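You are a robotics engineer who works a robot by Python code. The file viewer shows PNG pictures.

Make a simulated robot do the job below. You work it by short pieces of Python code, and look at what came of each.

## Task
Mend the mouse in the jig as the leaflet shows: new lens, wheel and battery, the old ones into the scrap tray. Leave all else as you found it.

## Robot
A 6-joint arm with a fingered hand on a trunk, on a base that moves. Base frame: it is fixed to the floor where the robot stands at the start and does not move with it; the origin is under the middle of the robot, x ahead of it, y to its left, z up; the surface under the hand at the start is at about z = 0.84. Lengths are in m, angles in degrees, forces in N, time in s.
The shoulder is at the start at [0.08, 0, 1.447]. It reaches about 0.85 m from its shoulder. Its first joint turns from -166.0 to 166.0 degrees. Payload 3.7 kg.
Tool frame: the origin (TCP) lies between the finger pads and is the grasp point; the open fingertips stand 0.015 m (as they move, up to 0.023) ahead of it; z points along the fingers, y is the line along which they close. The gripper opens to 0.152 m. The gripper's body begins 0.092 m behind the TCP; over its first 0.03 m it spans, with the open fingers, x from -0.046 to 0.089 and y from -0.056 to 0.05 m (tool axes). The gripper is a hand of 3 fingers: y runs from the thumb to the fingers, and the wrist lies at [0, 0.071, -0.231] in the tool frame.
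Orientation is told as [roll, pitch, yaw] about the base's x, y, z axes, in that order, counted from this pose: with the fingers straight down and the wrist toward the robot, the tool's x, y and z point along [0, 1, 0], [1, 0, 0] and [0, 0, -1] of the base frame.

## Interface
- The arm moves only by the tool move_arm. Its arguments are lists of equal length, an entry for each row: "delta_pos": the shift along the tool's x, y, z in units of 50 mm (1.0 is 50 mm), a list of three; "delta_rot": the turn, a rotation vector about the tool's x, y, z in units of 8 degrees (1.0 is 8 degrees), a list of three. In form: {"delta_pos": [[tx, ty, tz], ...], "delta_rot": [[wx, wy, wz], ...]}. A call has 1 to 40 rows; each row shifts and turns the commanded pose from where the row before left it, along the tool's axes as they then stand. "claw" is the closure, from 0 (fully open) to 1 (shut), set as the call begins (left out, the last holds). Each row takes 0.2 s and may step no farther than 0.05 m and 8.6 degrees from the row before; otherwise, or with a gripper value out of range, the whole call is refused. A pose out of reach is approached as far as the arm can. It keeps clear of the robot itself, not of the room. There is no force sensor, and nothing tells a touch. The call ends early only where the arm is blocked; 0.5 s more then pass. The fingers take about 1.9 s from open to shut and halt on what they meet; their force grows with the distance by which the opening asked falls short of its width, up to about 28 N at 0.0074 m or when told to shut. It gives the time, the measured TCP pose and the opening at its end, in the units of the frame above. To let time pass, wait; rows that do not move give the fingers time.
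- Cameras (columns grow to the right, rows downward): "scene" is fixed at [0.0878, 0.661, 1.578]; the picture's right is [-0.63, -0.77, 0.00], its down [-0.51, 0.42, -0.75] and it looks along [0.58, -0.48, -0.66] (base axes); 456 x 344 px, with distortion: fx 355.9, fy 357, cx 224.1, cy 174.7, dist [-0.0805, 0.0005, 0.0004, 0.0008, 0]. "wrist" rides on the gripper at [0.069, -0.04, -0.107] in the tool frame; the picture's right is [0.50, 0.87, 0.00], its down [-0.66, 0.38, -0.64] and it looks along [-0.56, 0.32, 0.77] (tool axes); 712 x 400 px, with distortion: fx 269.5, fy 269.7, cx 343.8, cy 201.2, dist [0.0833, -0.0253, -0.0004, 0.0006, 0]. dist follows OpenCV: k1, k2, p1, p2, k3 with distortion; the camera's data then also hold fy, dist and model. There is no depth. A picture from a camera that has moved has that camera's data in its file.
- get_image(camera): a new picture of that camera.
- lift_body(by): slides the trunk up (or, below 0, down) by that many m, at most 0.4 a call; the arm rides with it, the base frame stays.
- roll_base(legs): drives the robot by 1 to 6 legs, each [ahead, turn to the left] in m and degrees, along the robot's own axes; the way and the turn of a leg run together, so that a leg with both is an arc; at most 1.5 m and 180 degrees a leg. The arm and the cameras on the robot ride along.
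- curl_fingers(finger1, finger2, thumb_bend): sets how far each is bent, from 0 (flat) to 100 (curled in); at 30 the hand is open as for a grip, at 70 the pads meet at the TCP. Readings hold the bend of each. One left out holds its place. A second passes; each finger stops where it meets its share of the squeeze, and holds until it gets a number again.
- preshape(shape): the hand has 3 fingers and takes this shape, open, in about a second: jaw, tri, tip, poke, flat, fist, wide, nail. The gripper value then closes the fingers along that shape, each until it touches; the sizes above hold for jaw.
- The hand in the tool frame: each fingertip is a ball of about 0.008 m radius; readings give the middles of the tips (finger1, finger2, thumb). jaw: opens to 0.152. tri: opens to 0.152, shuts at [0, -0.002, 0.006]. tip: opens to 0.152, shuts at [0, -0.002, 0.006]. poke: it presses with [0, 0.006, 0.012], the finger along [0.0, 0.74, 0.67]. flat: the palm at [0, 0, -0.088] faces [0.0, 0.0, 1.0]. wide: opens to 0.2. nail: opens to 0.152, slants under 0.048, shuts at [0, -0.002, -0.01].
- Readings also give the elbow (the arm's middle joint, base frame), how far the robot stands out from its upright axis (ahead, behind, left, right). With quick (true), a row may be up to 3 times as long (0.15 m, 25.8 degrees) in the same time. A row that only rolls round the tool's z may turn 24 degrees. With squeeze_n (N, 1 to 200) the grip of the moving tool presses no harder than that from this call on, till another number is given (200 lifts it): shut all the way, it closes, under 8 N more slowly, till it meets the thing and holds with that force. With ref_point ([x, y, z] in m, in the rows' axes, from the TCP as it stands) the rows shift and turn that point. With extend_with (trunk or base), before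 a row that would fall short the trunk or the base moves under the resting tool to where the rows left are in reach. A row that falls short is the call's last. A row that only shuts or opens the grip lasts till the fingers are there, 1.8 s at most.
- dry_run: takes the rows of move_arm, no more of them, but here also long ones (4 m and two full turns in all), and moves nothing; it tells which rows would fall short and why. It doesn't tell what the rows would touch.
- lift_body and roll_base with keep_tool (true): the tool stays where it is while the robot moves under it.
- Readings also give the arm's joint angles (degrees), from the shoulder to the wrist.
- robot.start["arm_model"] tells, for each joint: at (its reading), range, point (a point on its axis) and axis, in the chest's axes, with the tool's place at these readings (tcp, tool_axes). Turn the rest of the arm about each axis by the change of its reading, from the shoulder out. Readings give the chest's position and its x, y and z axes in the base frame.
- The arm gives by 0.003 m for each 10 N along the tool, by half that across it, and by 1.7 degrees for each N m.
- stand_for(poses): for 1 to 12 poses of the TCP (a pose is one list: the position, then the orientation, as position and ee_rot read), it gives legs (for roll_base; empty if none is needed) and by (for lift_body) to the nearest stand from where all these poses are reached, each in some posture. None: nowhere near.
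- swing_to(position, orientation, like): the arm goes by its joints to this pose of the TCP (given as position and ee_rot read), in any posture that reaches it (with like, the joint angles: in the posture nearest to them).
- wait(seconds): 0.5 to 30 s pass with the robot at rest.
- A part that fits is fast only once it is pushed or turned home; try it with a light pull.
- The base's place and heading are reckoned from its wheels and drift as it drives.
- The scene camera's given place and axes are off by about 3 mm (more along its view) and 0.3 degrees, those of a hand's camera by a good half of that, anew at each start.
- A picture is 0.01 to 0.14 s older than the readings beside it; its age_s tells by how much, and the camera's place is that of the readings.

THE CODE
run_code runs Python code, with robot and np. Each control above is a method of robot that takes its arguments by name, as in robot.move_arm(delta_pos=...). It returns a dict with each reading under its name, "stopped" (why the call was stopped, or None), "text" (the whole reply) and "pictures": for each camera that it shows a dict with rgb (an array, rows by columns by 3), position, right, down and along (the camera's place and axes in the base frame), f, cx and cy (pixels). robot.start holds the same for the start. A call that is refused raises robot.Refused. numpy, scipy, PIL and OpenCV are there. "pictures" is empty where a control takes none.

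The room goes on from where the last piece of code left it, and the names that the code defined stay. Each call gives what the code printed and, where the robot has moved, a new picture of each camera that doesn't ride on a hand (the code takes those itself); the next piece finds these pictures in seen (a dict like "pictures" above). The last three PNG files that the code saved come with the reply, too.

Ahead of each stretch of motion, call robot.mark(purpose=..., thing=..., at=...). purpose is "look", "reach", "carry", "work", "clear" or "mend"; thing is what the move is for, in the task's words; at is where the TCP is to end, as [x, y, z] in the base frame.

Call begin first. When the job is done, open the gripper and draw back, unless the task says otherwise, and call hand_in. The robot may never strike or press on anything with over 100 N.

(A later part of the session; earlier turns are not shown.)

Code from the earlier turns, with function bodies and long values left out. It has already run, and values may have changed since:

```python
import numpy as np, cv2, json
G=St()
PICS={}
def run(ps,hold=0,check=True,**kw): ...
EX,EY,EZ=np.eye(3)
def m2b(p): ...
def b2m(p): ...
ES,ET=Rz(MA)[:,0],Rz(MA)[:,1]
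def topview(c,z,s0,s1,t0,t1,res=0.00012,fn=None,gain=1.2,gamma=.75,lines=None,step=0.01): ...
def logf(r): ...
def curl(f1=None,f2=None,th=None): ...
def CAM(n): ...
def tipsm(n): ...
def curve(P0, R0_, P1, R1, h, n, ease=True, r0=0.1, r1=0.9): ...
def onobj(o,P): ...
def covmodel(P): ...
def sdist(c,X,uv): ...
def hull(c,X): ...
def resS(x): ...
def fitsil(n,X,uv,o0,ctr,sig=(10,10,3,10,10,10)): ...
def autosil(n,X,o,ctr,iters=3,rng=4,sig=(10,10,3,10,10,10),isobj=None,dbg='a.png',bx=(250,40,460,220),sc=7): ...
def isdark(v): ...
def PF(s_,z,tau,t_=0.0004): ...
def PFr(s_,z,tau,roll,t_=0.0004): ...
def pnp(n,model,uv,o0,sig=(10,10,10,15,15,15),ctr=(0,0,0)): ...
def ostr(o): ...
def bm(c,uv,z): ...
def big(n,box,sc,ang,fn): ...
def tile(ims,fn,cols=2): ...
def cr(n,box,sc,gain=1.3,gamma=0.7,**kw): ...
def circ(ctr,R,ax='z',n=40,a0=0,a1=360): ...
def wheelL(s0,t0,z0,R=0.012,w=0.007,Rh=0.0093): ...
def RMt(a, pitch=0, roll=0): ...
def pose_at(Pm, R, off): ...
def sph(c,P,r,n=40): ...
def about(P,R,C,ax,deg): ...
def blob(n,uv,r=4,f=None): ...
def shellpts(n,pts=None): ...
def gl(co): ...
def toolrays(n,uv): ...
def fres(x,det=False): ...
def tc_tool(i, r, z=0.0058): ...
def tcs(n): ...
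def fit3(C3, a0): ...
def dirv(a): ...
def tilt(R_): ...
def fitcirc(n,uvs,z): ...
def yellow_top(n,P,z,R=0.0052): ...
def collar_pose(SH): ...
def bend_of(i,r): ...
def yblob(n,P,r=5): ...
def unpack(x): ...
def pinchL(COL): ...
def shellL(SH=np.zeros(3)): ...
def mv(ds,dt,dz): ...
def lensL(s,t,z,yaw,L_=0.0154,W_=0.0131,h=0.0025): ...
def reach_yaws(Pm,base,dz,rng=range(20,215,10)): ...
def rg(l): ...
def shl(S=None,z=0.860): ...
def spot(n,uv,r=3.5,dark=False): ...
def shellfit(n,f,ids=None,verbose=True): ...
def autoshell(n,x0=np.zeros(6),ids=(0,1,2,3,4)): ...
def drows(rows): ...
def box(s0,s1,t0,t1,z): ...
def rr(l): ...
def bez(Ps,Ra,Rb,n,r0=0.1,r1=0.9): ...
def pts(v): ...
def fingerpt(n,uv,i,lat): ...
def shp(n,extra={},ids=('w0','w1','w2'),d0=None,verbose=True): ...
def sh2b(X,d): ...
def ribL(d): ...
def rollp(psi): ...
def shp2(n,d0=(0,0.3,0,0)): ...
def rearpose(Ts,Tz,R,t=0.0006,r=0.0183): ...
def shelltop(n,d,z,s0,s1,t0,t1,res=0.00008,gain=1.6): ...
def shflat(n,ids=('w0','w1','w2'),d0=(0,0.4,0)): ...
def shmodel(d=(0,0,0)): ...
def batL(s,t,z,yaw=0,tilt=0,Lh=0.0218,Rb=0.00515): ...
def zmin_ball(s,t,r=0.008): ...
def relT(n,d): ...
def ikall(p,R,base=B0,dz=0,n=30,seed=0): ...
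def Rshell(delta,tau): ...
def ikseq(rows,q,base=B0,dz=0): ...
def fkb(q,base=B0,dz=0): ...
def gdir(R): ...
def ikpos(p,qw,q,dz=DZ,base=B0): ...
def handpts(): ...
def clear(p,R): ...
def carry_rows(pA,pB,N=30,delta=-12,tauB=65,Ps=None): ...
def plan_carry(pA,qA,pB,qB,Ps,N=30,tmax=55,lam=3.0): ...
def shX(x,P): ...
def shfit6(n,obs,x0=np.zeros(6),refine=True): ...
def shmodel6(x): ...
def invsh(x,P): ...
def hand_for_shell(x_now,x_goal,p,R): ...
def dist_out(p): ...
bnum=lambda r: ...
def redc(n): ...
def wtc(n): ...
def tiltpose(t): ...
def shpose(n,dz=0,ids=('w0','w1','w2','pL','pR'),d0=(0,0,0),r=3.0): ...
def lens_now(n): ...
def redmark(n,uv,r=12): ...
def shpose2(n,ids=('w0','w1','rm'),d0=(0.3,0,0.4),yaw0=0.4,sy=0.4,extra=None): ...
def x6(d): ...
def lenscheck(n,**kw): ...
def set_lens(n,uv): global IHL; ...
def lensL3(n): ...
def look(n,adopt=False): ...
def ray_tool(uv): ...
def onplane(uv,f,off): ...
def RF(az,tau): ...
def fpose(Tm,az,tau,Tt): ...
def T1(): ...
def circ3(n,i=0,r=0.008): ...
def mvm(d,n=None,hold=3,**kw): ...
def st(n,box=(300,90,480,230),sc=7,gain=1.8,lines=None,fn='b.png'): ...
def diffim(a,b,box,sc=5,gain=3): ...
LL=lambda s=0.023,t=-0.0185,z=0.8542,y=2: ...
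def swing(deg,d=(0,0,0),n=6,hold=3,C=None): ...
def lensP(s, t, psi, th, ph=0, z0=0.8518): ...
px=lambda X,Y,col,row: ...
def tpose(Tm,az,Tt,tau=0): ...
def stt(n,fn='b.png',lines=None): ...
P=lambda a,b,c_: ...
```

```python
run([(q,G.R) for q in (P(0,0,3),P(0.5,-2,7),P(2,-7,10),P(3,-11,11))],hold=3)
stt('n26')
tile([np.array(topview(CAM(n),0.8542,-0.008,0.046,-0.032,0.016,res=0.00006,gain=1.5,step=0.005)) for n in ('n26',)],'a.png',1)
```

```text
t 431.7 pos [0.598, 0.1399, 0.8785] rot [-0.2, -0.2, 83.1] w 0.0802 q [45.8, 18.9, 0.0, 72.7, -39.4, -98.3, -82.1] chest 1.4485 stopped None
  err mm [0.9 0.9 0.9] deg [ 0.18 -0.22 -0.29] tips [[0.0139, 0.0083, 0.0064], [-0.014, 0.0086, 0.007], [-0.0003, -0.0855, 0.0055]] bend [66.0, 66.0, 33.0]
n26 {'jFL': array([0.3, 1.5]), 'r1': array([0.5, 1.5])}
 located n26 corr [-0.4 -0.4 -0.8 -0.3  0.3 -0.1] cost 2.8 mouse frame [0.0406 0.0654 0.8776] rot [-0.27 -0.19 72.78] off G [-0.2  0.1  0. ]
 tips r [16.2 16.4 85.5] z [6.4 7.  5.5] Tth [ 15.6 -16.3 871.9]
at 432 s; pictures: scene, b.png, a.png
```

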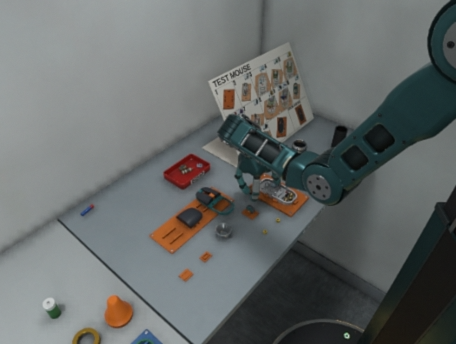

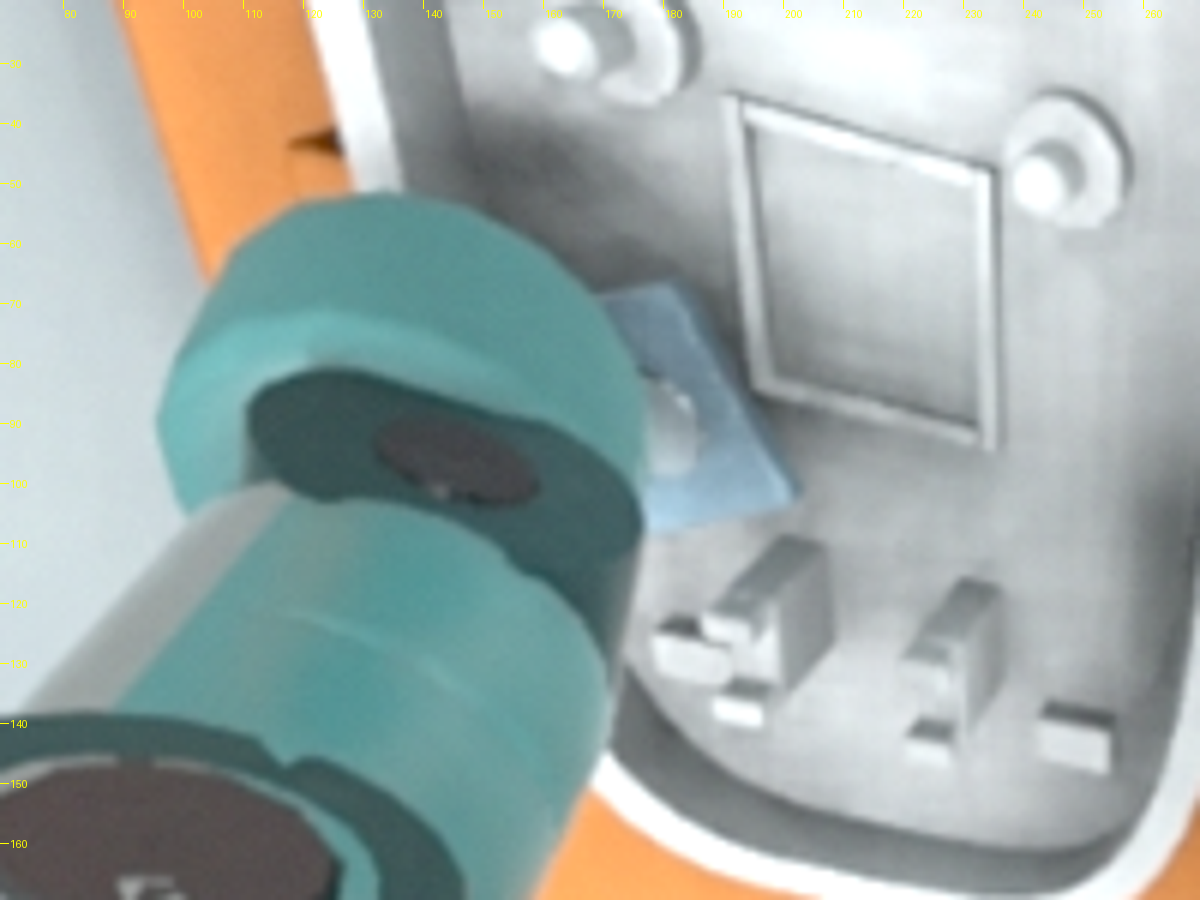

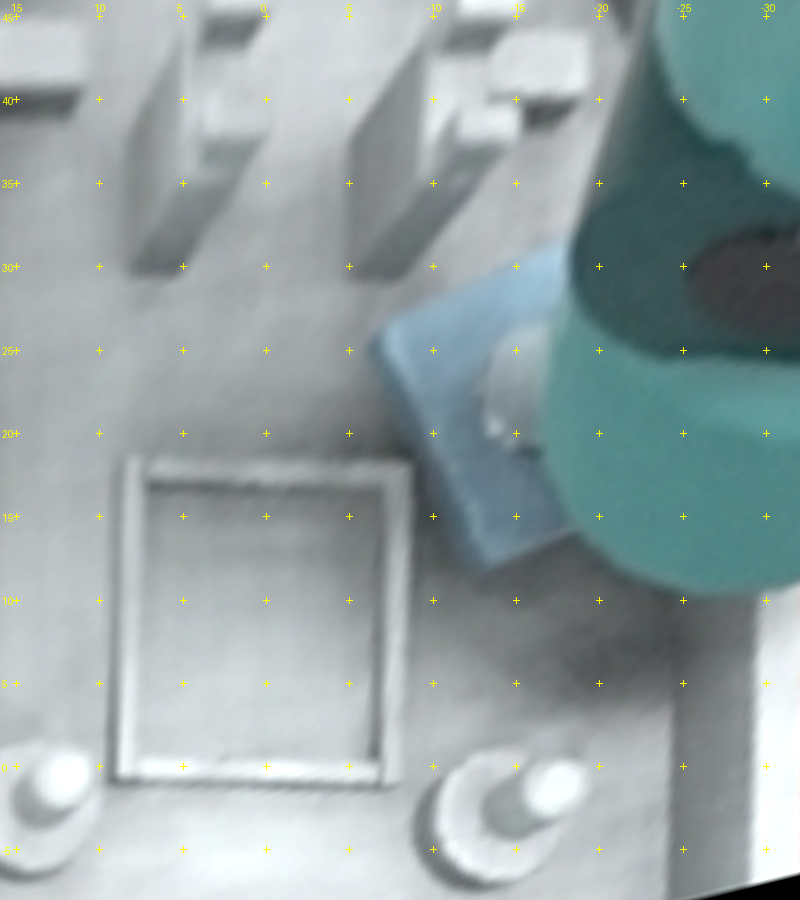

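```python
T=tipsm('n26')[2]*1e3
d=np.array([19.8,-13.2,860.6])-T;print(d)
p1=P(*d)
run(bez([G.p,p1+0.008*EZ,p1+0.003*EZ,p1],G.R,G.R,5),hold=2)
stt('n27',fn='a.png')
run([(P(4.6*k/7,-6.0*k/7,0),G.R) for k in range(1,8)],hold=3)
stt('n28')
tile([np.array(topview(CAM(n),0.8542,-0.008,0.046,-0.032,0.016,res=0.00007,gain=1.5,step=0.005)) for n in ('n27','n28')],'a.png',2)
```

```text
[  4.1599   3.1102 -11.2665]
t 433.6 pos [0.6028, 0.143, 0.8677] rot [-0.2, 0.0, 83.2] w 0.0832 q [45.3, 20.2, 0.0, 68.3, -39.3, -96.2, -79.7] chest 1.4485 stopped None
  err mm [2.1 0.2 1.4] deg [-0.02 -0.2  -0.19] tips [[0.0139, 0.0083, 0.0064], [-0.014, 0.0086, 0.007], [-0.0003, -0.0891, 0.0051]] bend [66.0, 66.0, 30.0]
n27 {'r1': array([0.5, 0. ])}
 located n27 corr [ 0.1 -0.2 -0.  -0.1 -0.  -0.1] cost 0.2 mouse frame [0.0462 0.0681 0.8669] rot [-0.23 -0.02 72.78] off G [ 1.3 -0.2  0.6]
 tips r [16.2 16.4 89.1] z [6.4 7.  5.1] Tth [ 20.1 -17.1 861.8]
t 436.1 pos [0.6057, 0.1401, 0.8676] rot [-0.1, 0.1, 82.8] w 0.079 q [46.0, 21.3, 0.0, 66.5, -39.3, -95.7, -79.6] chest 1.4487 stopped None
  err mm [-0.6  2.3  1.3] deg [-0.11 -0.09 -0.59] tips [[0.0139, 0.0083, 0.0064], [-0.014, 0.0086, 0.007], [0.0006, -0.085, 0.0057]] bend [66.0, 66.0, 32.0]
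n28 {'jFL': array([ 1.5, -0.3]), 'r1': array([ 1.1, -0.3])}
 located n28 corr [ 0.3 -0.7  0.2 -0.1 -0.1 -0.1] cost 1.9 mouse frame [0.0491 0.0633 0.8668] rot [-0.11  0.03 72.41] off G [-0.6  0.8  0.5]
 tips r [16.2 16.4 85. ] z [6.4 7.  5.7] Tth [ 22.9 -17.5 861.2]
at 436 s; pictures: scene, b.png, a.png
```

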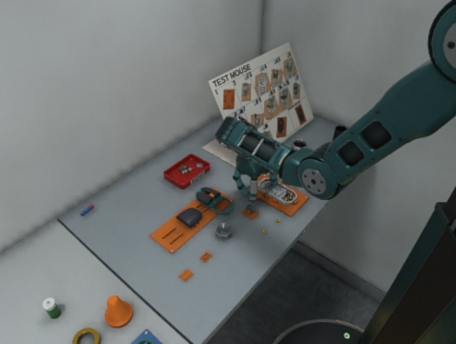

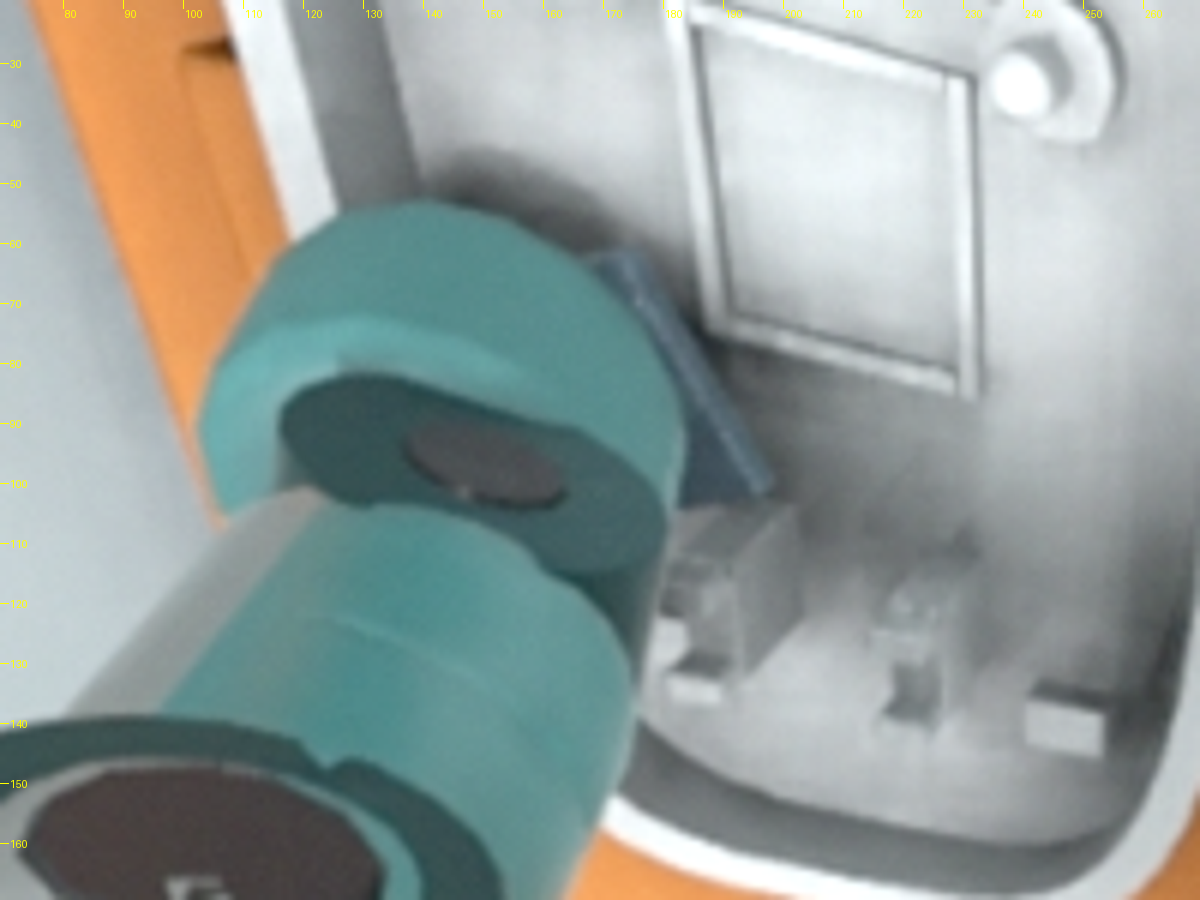

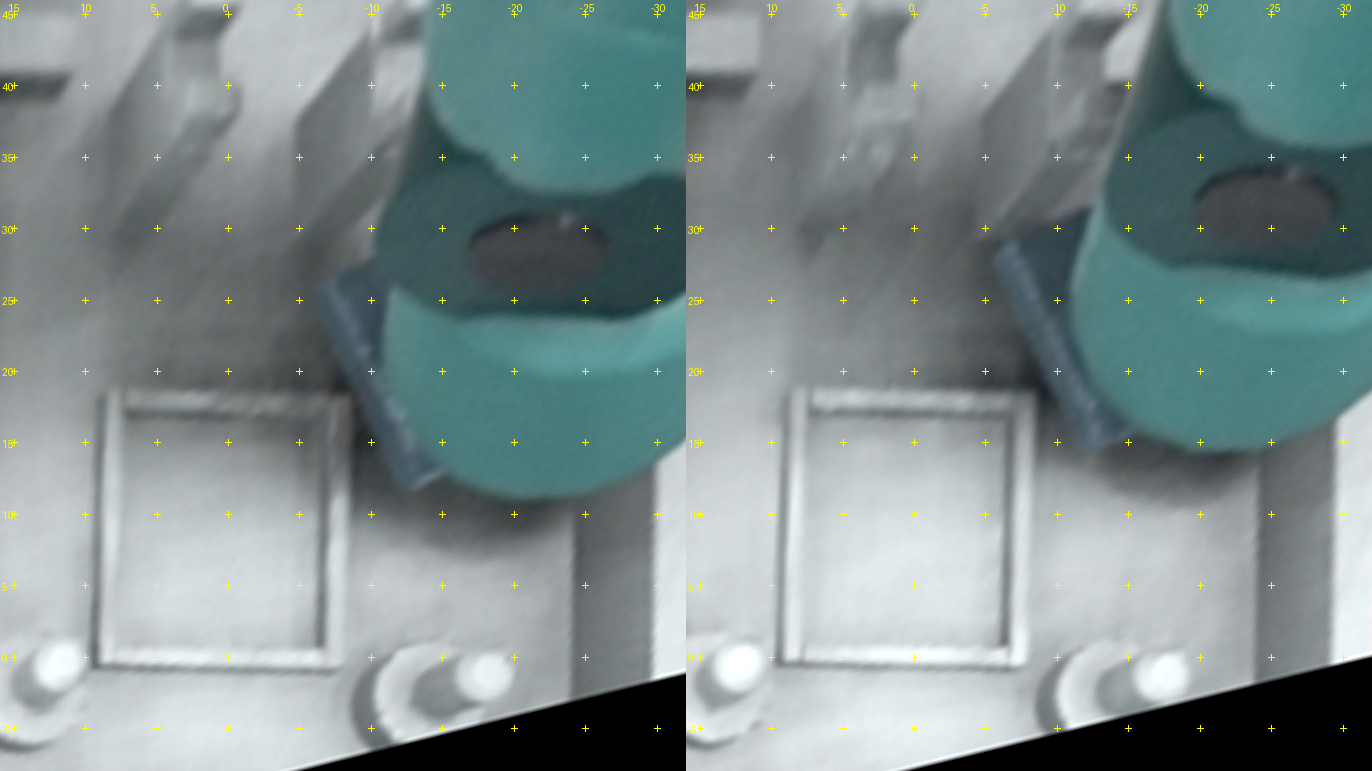

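```python
run([(P(a,b,0),G.R) for a,b in ((-0.6,1.5),(-1.5,2.8),(-3,3.4),(-4.5,3.4),(-6,3.2),(-7.3,3.0),(-8.3,2.8))],hold=3)
stt('n29')
tile([np.array(topview(CAM(n),0.8542,-0.008,0.046,-0.032,0.016,res=0.00007,gain=1.5,step=0.005)) for n in ('n28','n29')],'a.png',2)
for n,uv in (('n5',(417,144.5)),('n7',(409,148)),('n8',(411,146)),('n9',(408,147)),('n11',(406,148)),('n12',(398,152))):
    T=PICS[n]['tips'][0];t=np.array([np.hypot(*T[:2]),T[2]])*1e3;k=onplane(uv,'f1',0.008);print(n,t.round(1),k.round(1),(np.degrees(np.arctan2(t[1]-k[1],k[0]-t[0]))-16).round(0))
```

```text
t 438.6 pos [0.5988, 0.1412, 0.8676] rot [-0.3, 0.2, 83.2] w 0.081 q [45.7, 19.5, 0.0, 69.3, -39.6, -96.2, -80.2] chest 1.4476 stopped None
  err mm [1.2 2.2 1.3] deg [-0.23 -0.27 -0.19] tips [[0.0139, 0.0083, 0.0064], [-0.014, 0.0086, 0.007], [0.0001, -0.0866, 0.0063]] bend [66.0, 66.0, 31.0]
n29 {'jFL': array([1. , 1.2])}
 located n29 corr [-0.3 -0.7 -0.3 -0.   0.2 -0.2] cost 2.1 mouse frame [0.0421 0.0659 0.8667] rot [-0.33  0.21 72.8 ] off G [0.8 0.8 0.4]
 tips r [16.2 16.4 86.6] z [6.4 7.  6.3] Tth [ 16.4 -16.8 860.7]
n5 [20.5  6.3] [39.  -7.3] 20.0
n7 [17.   6.6] [35.7 -7. ] 20.0
n8 [19.3  9.3] [36.7 -6.3] 26.0
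n9 [19.8  9.5] [35.4 -6. ] 29.0
n11 [20.4 12.1] [34.6 -6. ] 36.0
n12 [15.6 11. ] [31.  -6.1] 32.0
at 439 s; pictures: scene, b.png, a.png
```

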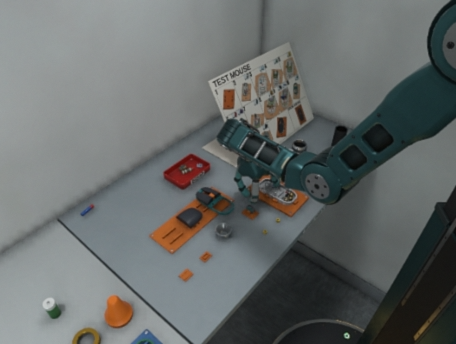

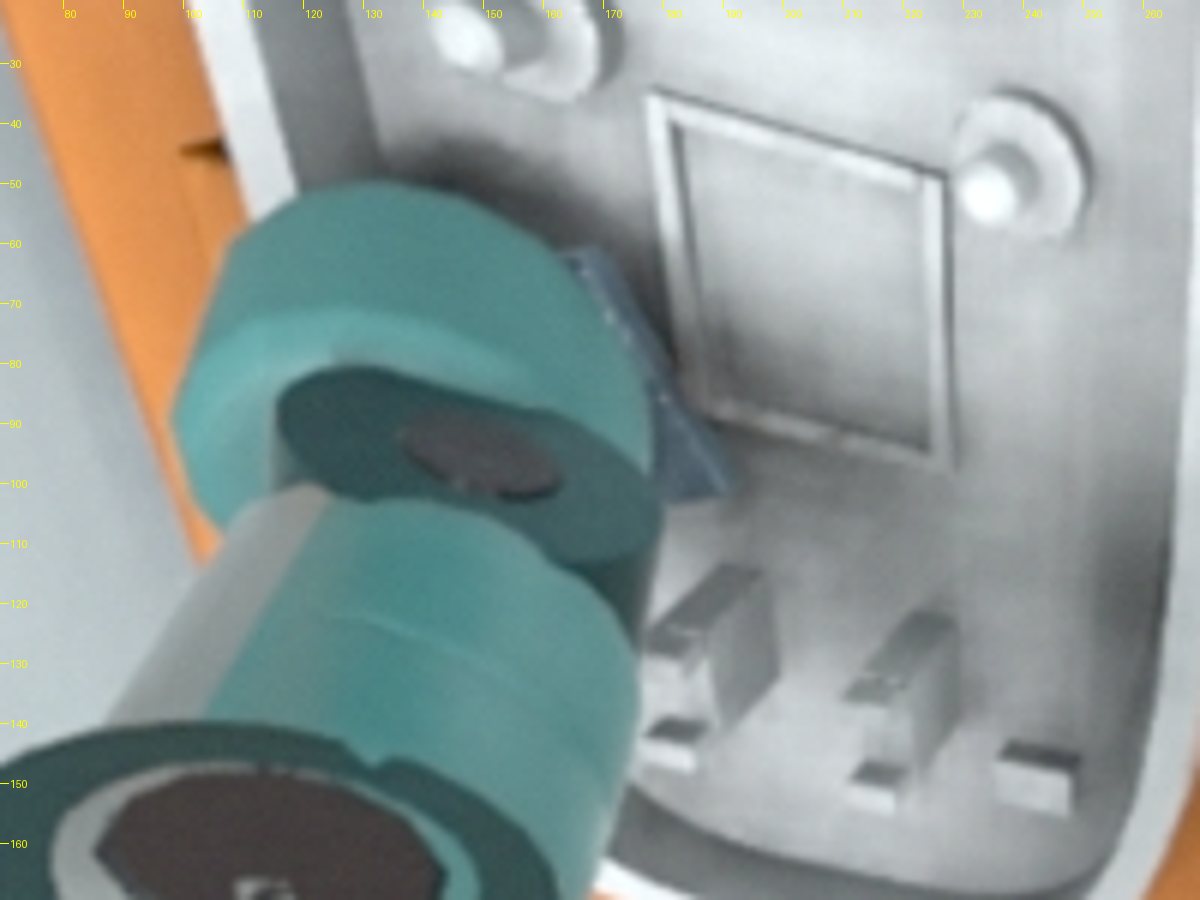

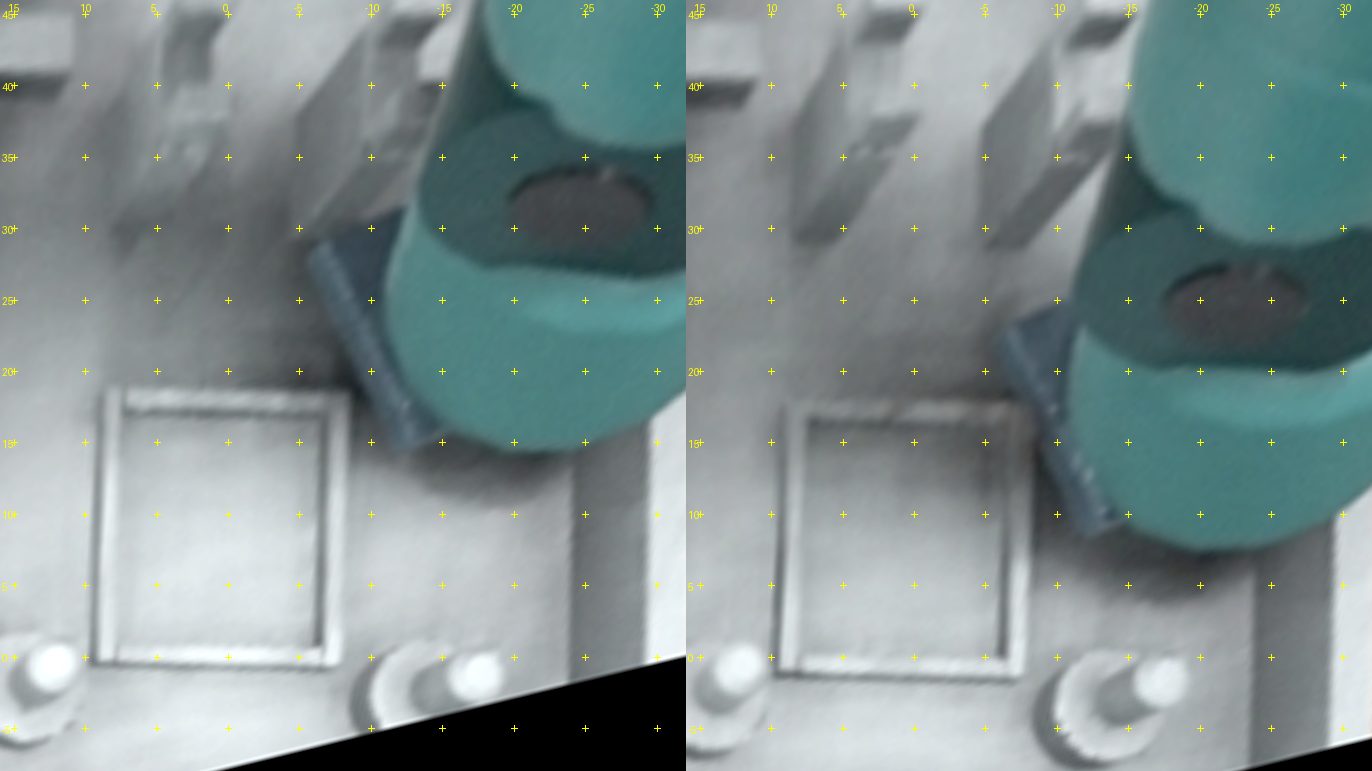

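```python
run([(P(a,b,0),G.R) for a,b in ((1.3,0.1),(2.6,0.1),(3.9,0),(5.2,-0.1),(6.5,-0.2),(7.8,-0.3))],hold=3)
stt('n30')
tile([np.array(topview(CAM(n),0.8542,-0.008,0.046,-0.032,0.016,res=0.00007,gain=1.5,step=0.005)) for n in ('n29','n30')],'a.png',2)
```

```text
t 440.9 pos [0.6051, 0.1382, 0.8686] rot [-0.2, 0.3, 83.1] w 0.0783 q [45.7, 21.0, 0.0, 66.9, -39.6, -95.8, -79.6] chest 1.4491 stopped None
  err mm [-0.2 -1.9  2.3] deg [-0.32 -0.16 -0.29] tips [[0.0139, 0.0083, 0.0064], [-0.014, 0.0086, 0.007], [0.0002, -0.0839, 0.007]] bend [66.0, 66.0, 31.0]
n30 {'jFL': array([-0.3,  1. ])}
 located n30 corr [-0.4 -0.  -0.3  0.1  0.2 -0.1] cost 0.9 mouse frame [0.0481 0.0635 0.8678] rot [-0.2   0.27 72.67] off G [-0.7 -1.6  1.4]
 tips r [16.2 16.4 83.9] z [6.4 7.  7. ] Tth [ 22.9 -16.6 861.2]
at 441 s; pictures: scene, b.png, a.png
```

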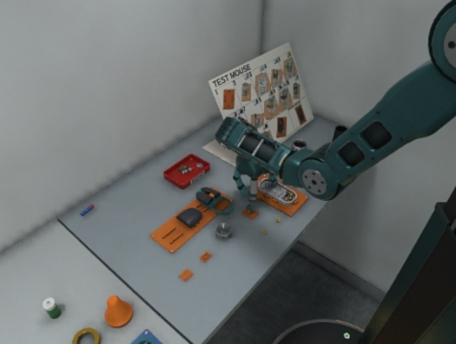

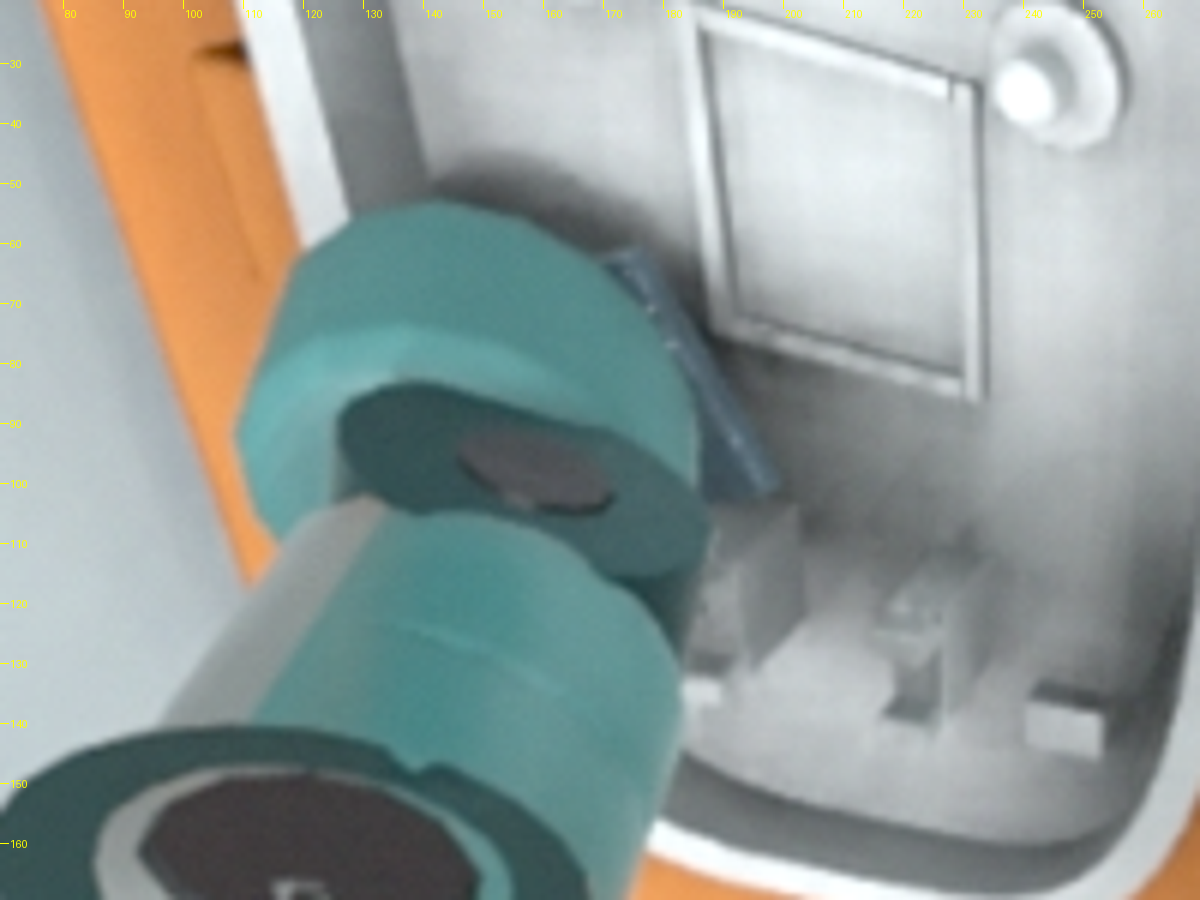

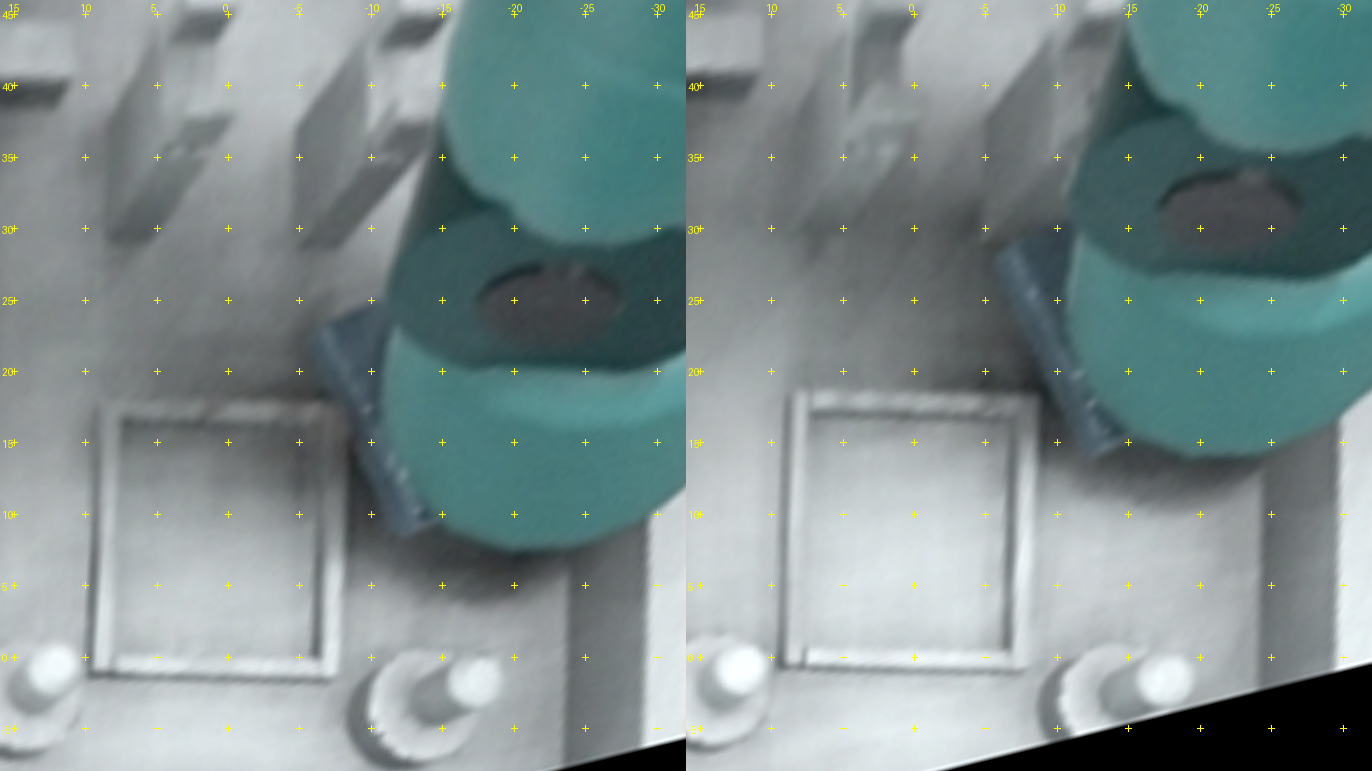

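```python
Tt=np.array([.866*0.0215,.5*0.0215,0.006])
pH,RH=fpose([0.0095,-0.0145,0.882],170,3,Tt);print(b2m(pH))
robot.mark(purpose='mend',thing='new lens',at=pH.tolist())
run(bez([G.p,G.p+0.03*EZ,m2b([0.04,0.02,0.905]),pH+0.004*EZ,pH],G.R,RH,10,0.2,0.95),hold=1,squeeze_n=14)
curl(63.3,40,40);G.last=robot.wait(seconds=1.2);logf(G.last)
c=st('n31',box=(280,90,460,230));print((tipsm('n31')*1e3).round(1))
tile([np.array(topview(CAM('n31'),0.8542,-0.008,0.046,-0.032,0.016,res=0.00006,gain=1.5,step=0.005))],'a.png',1)
```

```text
[ 0.0303 -0.0182  0.8891]
t 443.6 pos [0.6031, 0.0548, 0.8892] rot [-2.9, 1.5, 120.2] w 0.0804 q [60.3, 10.4, 0.0, 86.9, -31.0, -69.1, -125.2] chest 1.4486 stopped None
  err mm [ 1.2 -0.2  0.1] deg [ 0.15 -0.26 -0.15] tips [[0.0139, 0.0083, 0.0064], [-0.014, 0.0086, 0.007], [0.0008, -0.0863, 0.0049]] bend [66.0, 66.0, 33.0]
t 444.9 pos [0.6029, 0.0546, 0.8892] rot [-2.9, 1.4, 120.0] w 0.064 q [60.3, 10.4, 0.0, 86.9, -31.0, -69.1, -125.2] chest 1.4486 stopped None
  err mm [ 1.  -0.4  0.1] deg [ 0.24 -0.21 -0.35] tips [[0.0177, 0.0103, 0.0061], [-0.0342, 0.0205, 0.0098], [-0.0003, -0.0662, 0.0066]] bend [63.0, 53.0, 42.0]
[(63.0, np.float64(0.0205), 0.0061), (53.0, np.float64(0.0399), 0.0098), (42.0, np.float64(0.0662), 0.0066)]
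[(63.0, np.float64(0.0205), 0.0061), (40.0, np.float64(0.0645), 0.0058), (42.0, np.float64(0.0662), 0.0066)]
n31 {'jFR': array([-1. , -0.1]), 'jFL': array([-0.8,  0.4]), 'jRL': array([-2.2,  1. ])}
 located n31 corr [-0.7  0.   0.1 -0.4  0.2  1.3] cost 3.6 mouse frame [ 0.0306 -0.019   0.8885] rot [ -2.91   1.39 109.74] off G [ 0.4 -0.8 -0.6]
 tips r [20.5 64.5 66.2] z [6.1 5.8 6.6] T1 [ 10.8 -15.4 881.3]
[[ 10.8 -15.4 881.3]
 [ 72.2  30.4 884.8]
 [ 53.6 -81.2 883.6]]
at 446 s; pictures: scene, b.png, a.png
```

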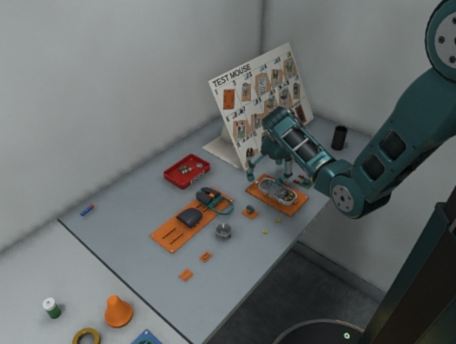

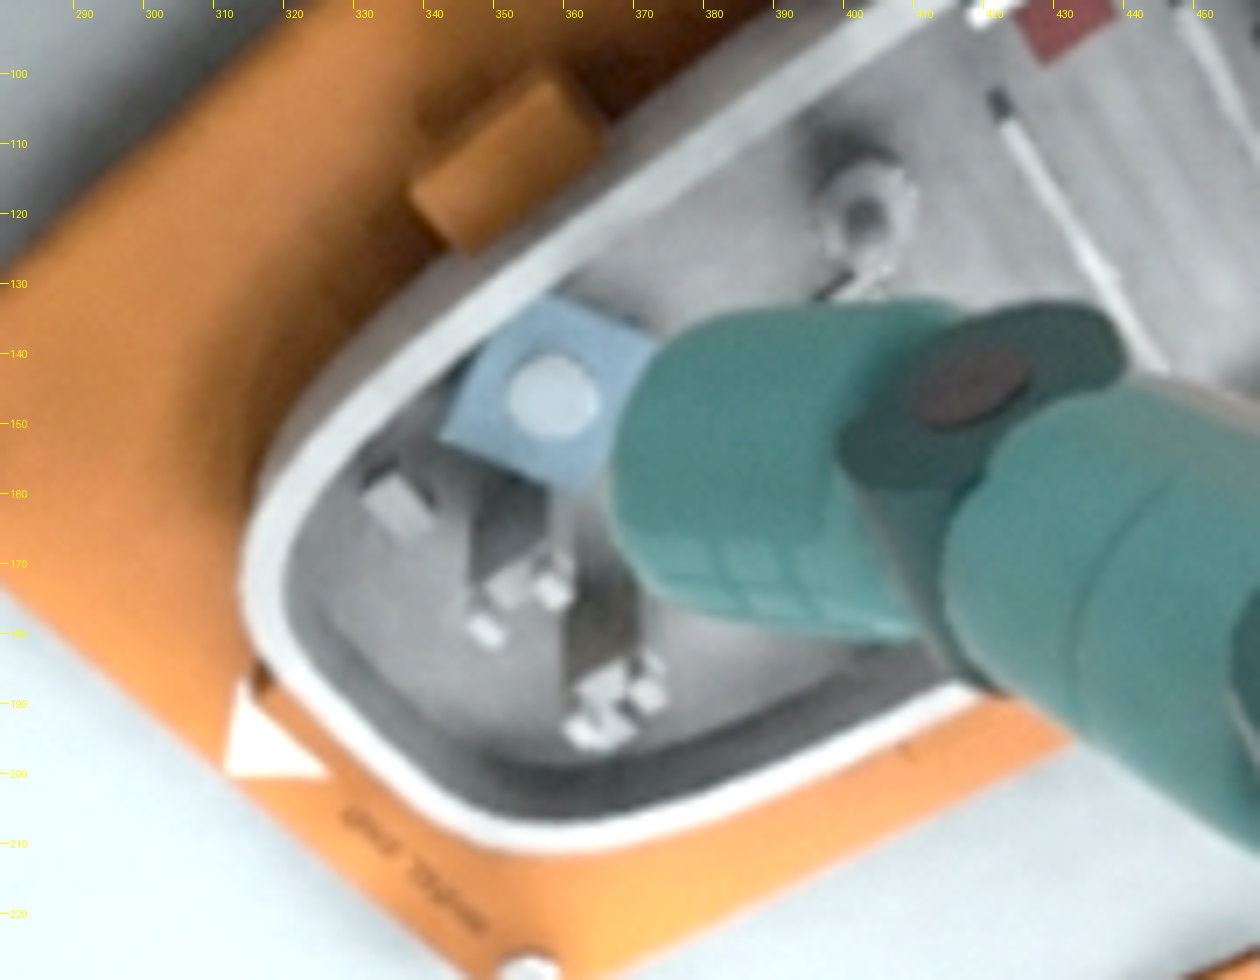

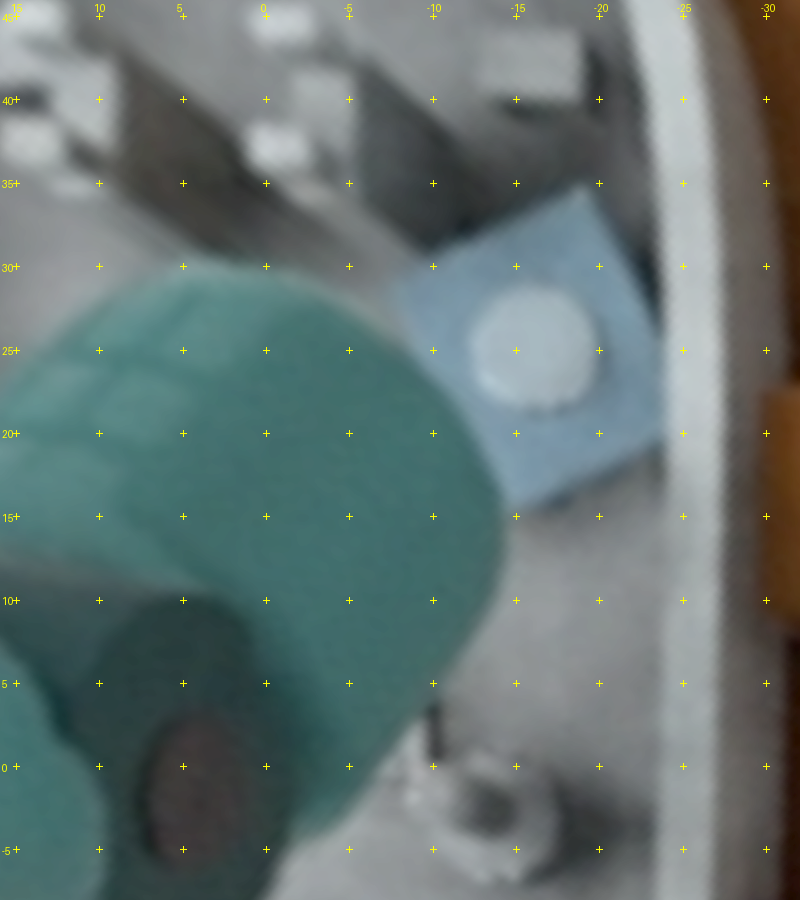

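```python
T=tipsm('n31')[0]*1e3
d=np.array([11.0,-15.0,863.0])-T;print(d)
p1=P(*d)
robot.mark(purpose='mend',thing='new lens',at=p1.tolist())
run([(G.p+(p1-G.p)*k,G.R) for k in (0.25,0.5,0.7,0.85,0.95,1)],hold=3,squeeze_n=7)
st('n32',fn='a.png')
mvm([0,0,-1.6],n=2);st('n33')
```

```text
[  0.1517   0.3503 -18.2992]
t 447.9 pos [0.6037, 0.0544, 0.8697] rot [-2.9, 1.4, 120.0] w 0.0649 q [60.2, 10.5, 0.0, 82.9, -31.9, -65.7, -122.9] chest 1.4486 stopped None
  err mm [ 1.7 -1.  -1.1] deg [ 0.24 -0.21 -0.35] tips [[0.0178, 0.011, 0.0056], [-0.0556, 0.0326, 0.0058], [0.0003, -0.067, 0.0074]] bend [63.0, 40.0, 41.0]
n32 {'jFR': array([-1. , -1.6]), 'jRL': array([-3.6, -0.5])}
 located n32 corr [-0.7  0.4  1.  -0.  -0.3  1.9] cost 5.9 mouse frame [ 0.0305 -0.0183  0.8705] rot [ -2.88   1.4  109.76] off G [ 0.1 -0.5 -0.3]
 tips r [20.9 64.5 67. ] z [5.6 5.8 7.4] T1 [ 10.3 -14.  863.7]
t 449.0 pos [0.6039, 0.0538, 0.8701] rot [-2.9, 1.4, 120.2] w 0.0649 q [60.3, 10.6, 0.0, 82.4, -32.0, -65.5, -122.8] chest 1.4486 stopped None
  err mm [ 1.9 -1.6  0.9] deg [ 0.24 -0.21 -0.15] tips [[0.0178, 0.011, 0.0056], [-0.0556, 0.0326, 0.0058], [0.0003, -0.067, 0.0074]] bend [63.0, 40.0, 41.0]
n33 {'jRL': array([-2.3,  0.5])}
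 located n33 corr [-0.6 -0.1  0.2  0.1  0.4  0.3] cost 1.2 mouse frame [ 0.0312 -0.019   0.8694] rot [ -2.91   1.41 109.79] off G [ 0.9 -1.1  0.2]
 tips r [20.9 64.5 67. ] z [5.6 5.8 7.4] T1 [ 11.1 -14.8 862.7]
at 449 s; pictures: scene, a.png, b.png
```

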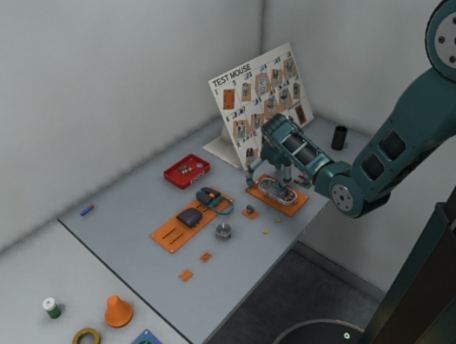

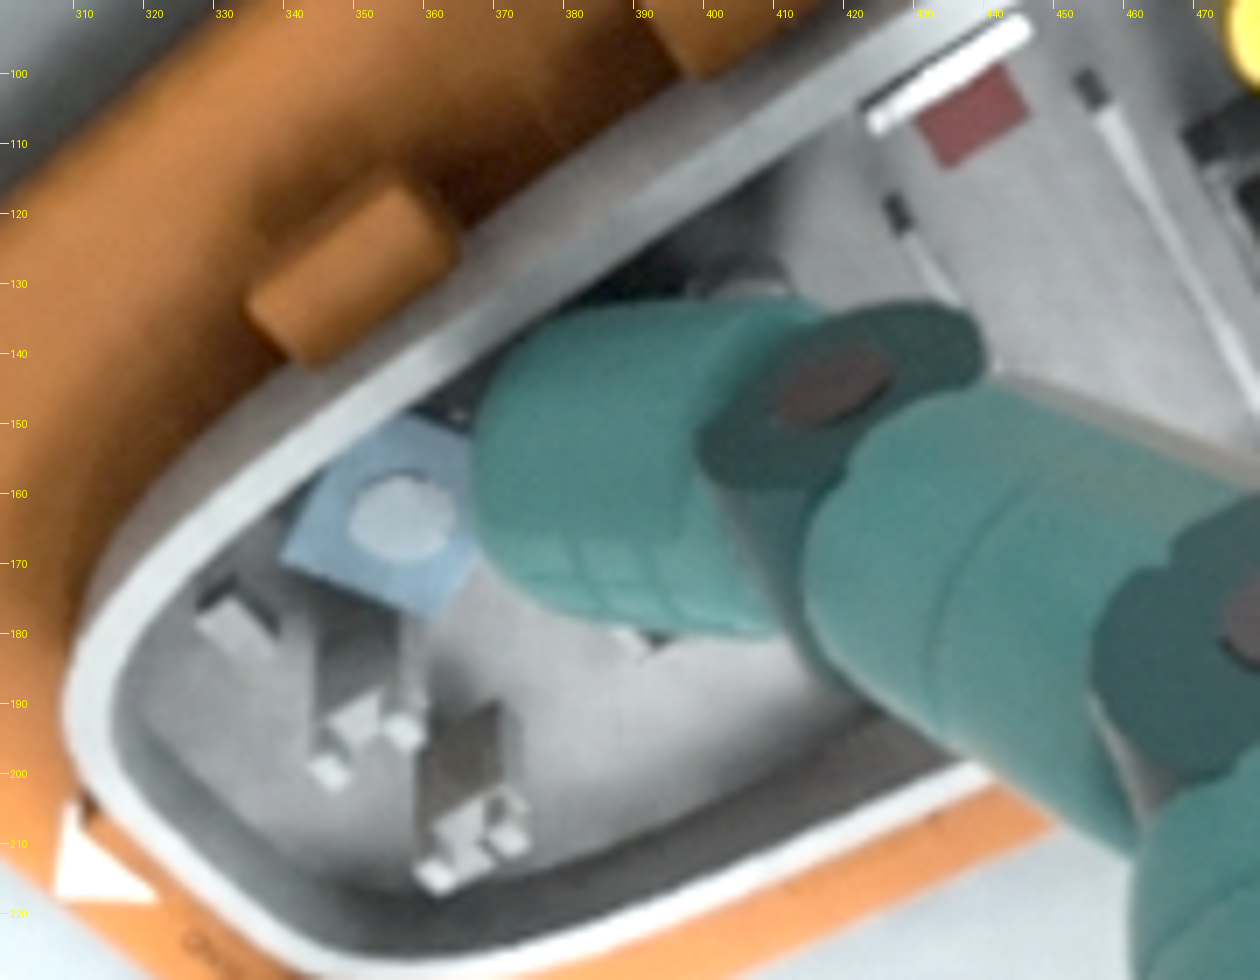

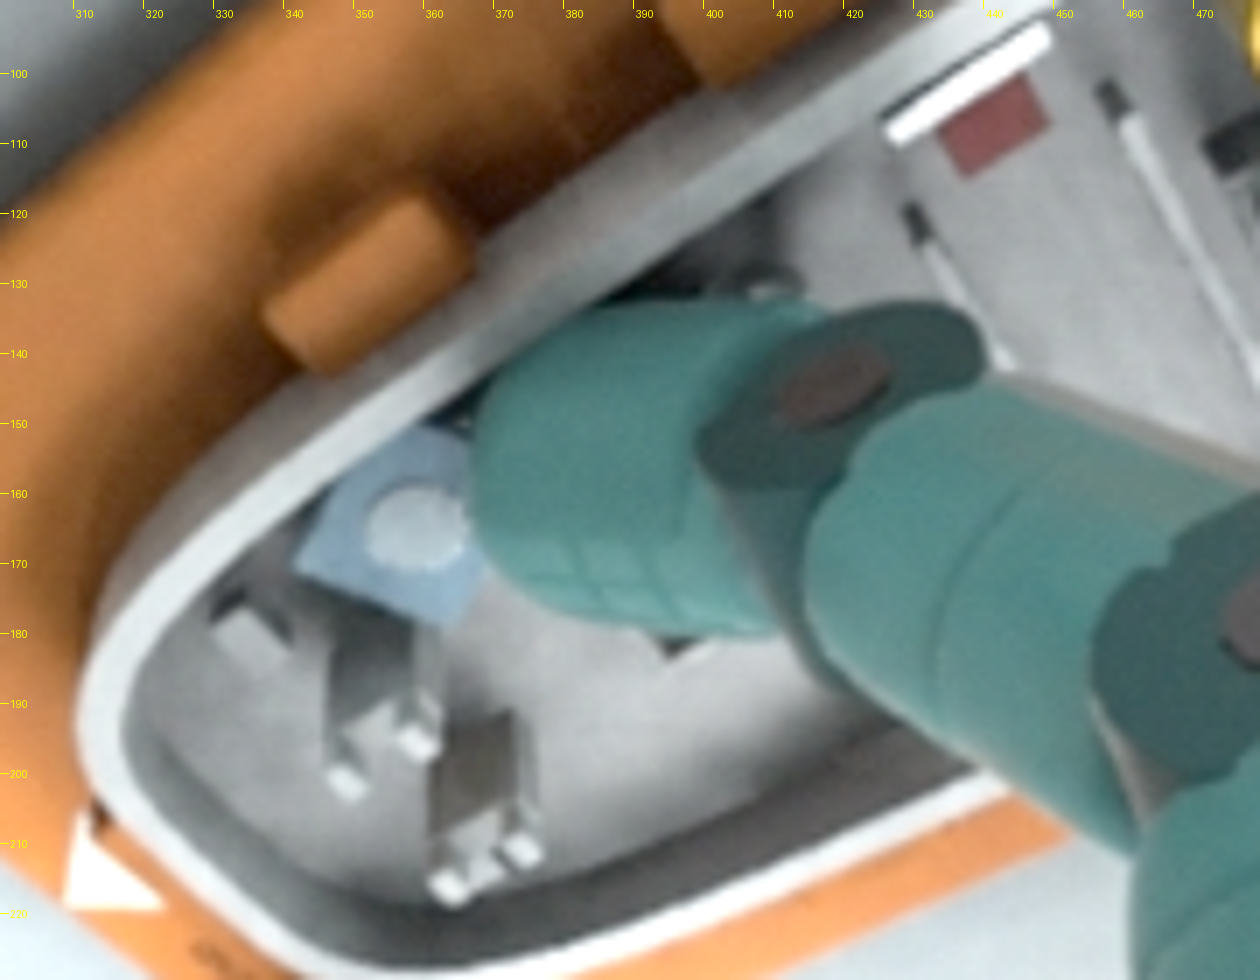

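```python
mvm([-0.2,0,-1.8],n=2);st('n34')
tile([diffim('n33','n34',(300,90,540,230))],'a.png',1)
```

```text
t 450.5 pos [0.6035, 0.0557, 0.8689] rot [-2.8, 1.4, 120.1] w 0.064 q [60.2, 10.6, 0.0, 82.2, -32.1, -65.3, -122.6] chest 1.448 stopped None
  err mm [1.7 0.4 1.5] deg [ 0.19 -0.12 -0.25] tips [[0.0164, 0.0099, 0.0065], [-0.0556, 0.0326, 0.0058], [0.0003, -0.067, 0.0074]] bend [64.0, 40.0, 41.0]
n34 {'jFR': array([-1.9,  0. ]), 'jRL': array([-2.6,  0.2])}
 located n34 corr [-0.9  0.4 -0.   0.1  0.2  0.4] cost 2.7 mouse frame [ 0.0304 -0.0183  0.8681] rot [ -2.84   1.42 109.75] off G [ 0.2 -0.5  0.7]
 tips r [19.2 64.5 67. ] z [6.5 5.8 7.4] T1 [ 12.  -14.6 860.5]
at 450 s; pictures: scene, b.png, a.png
```

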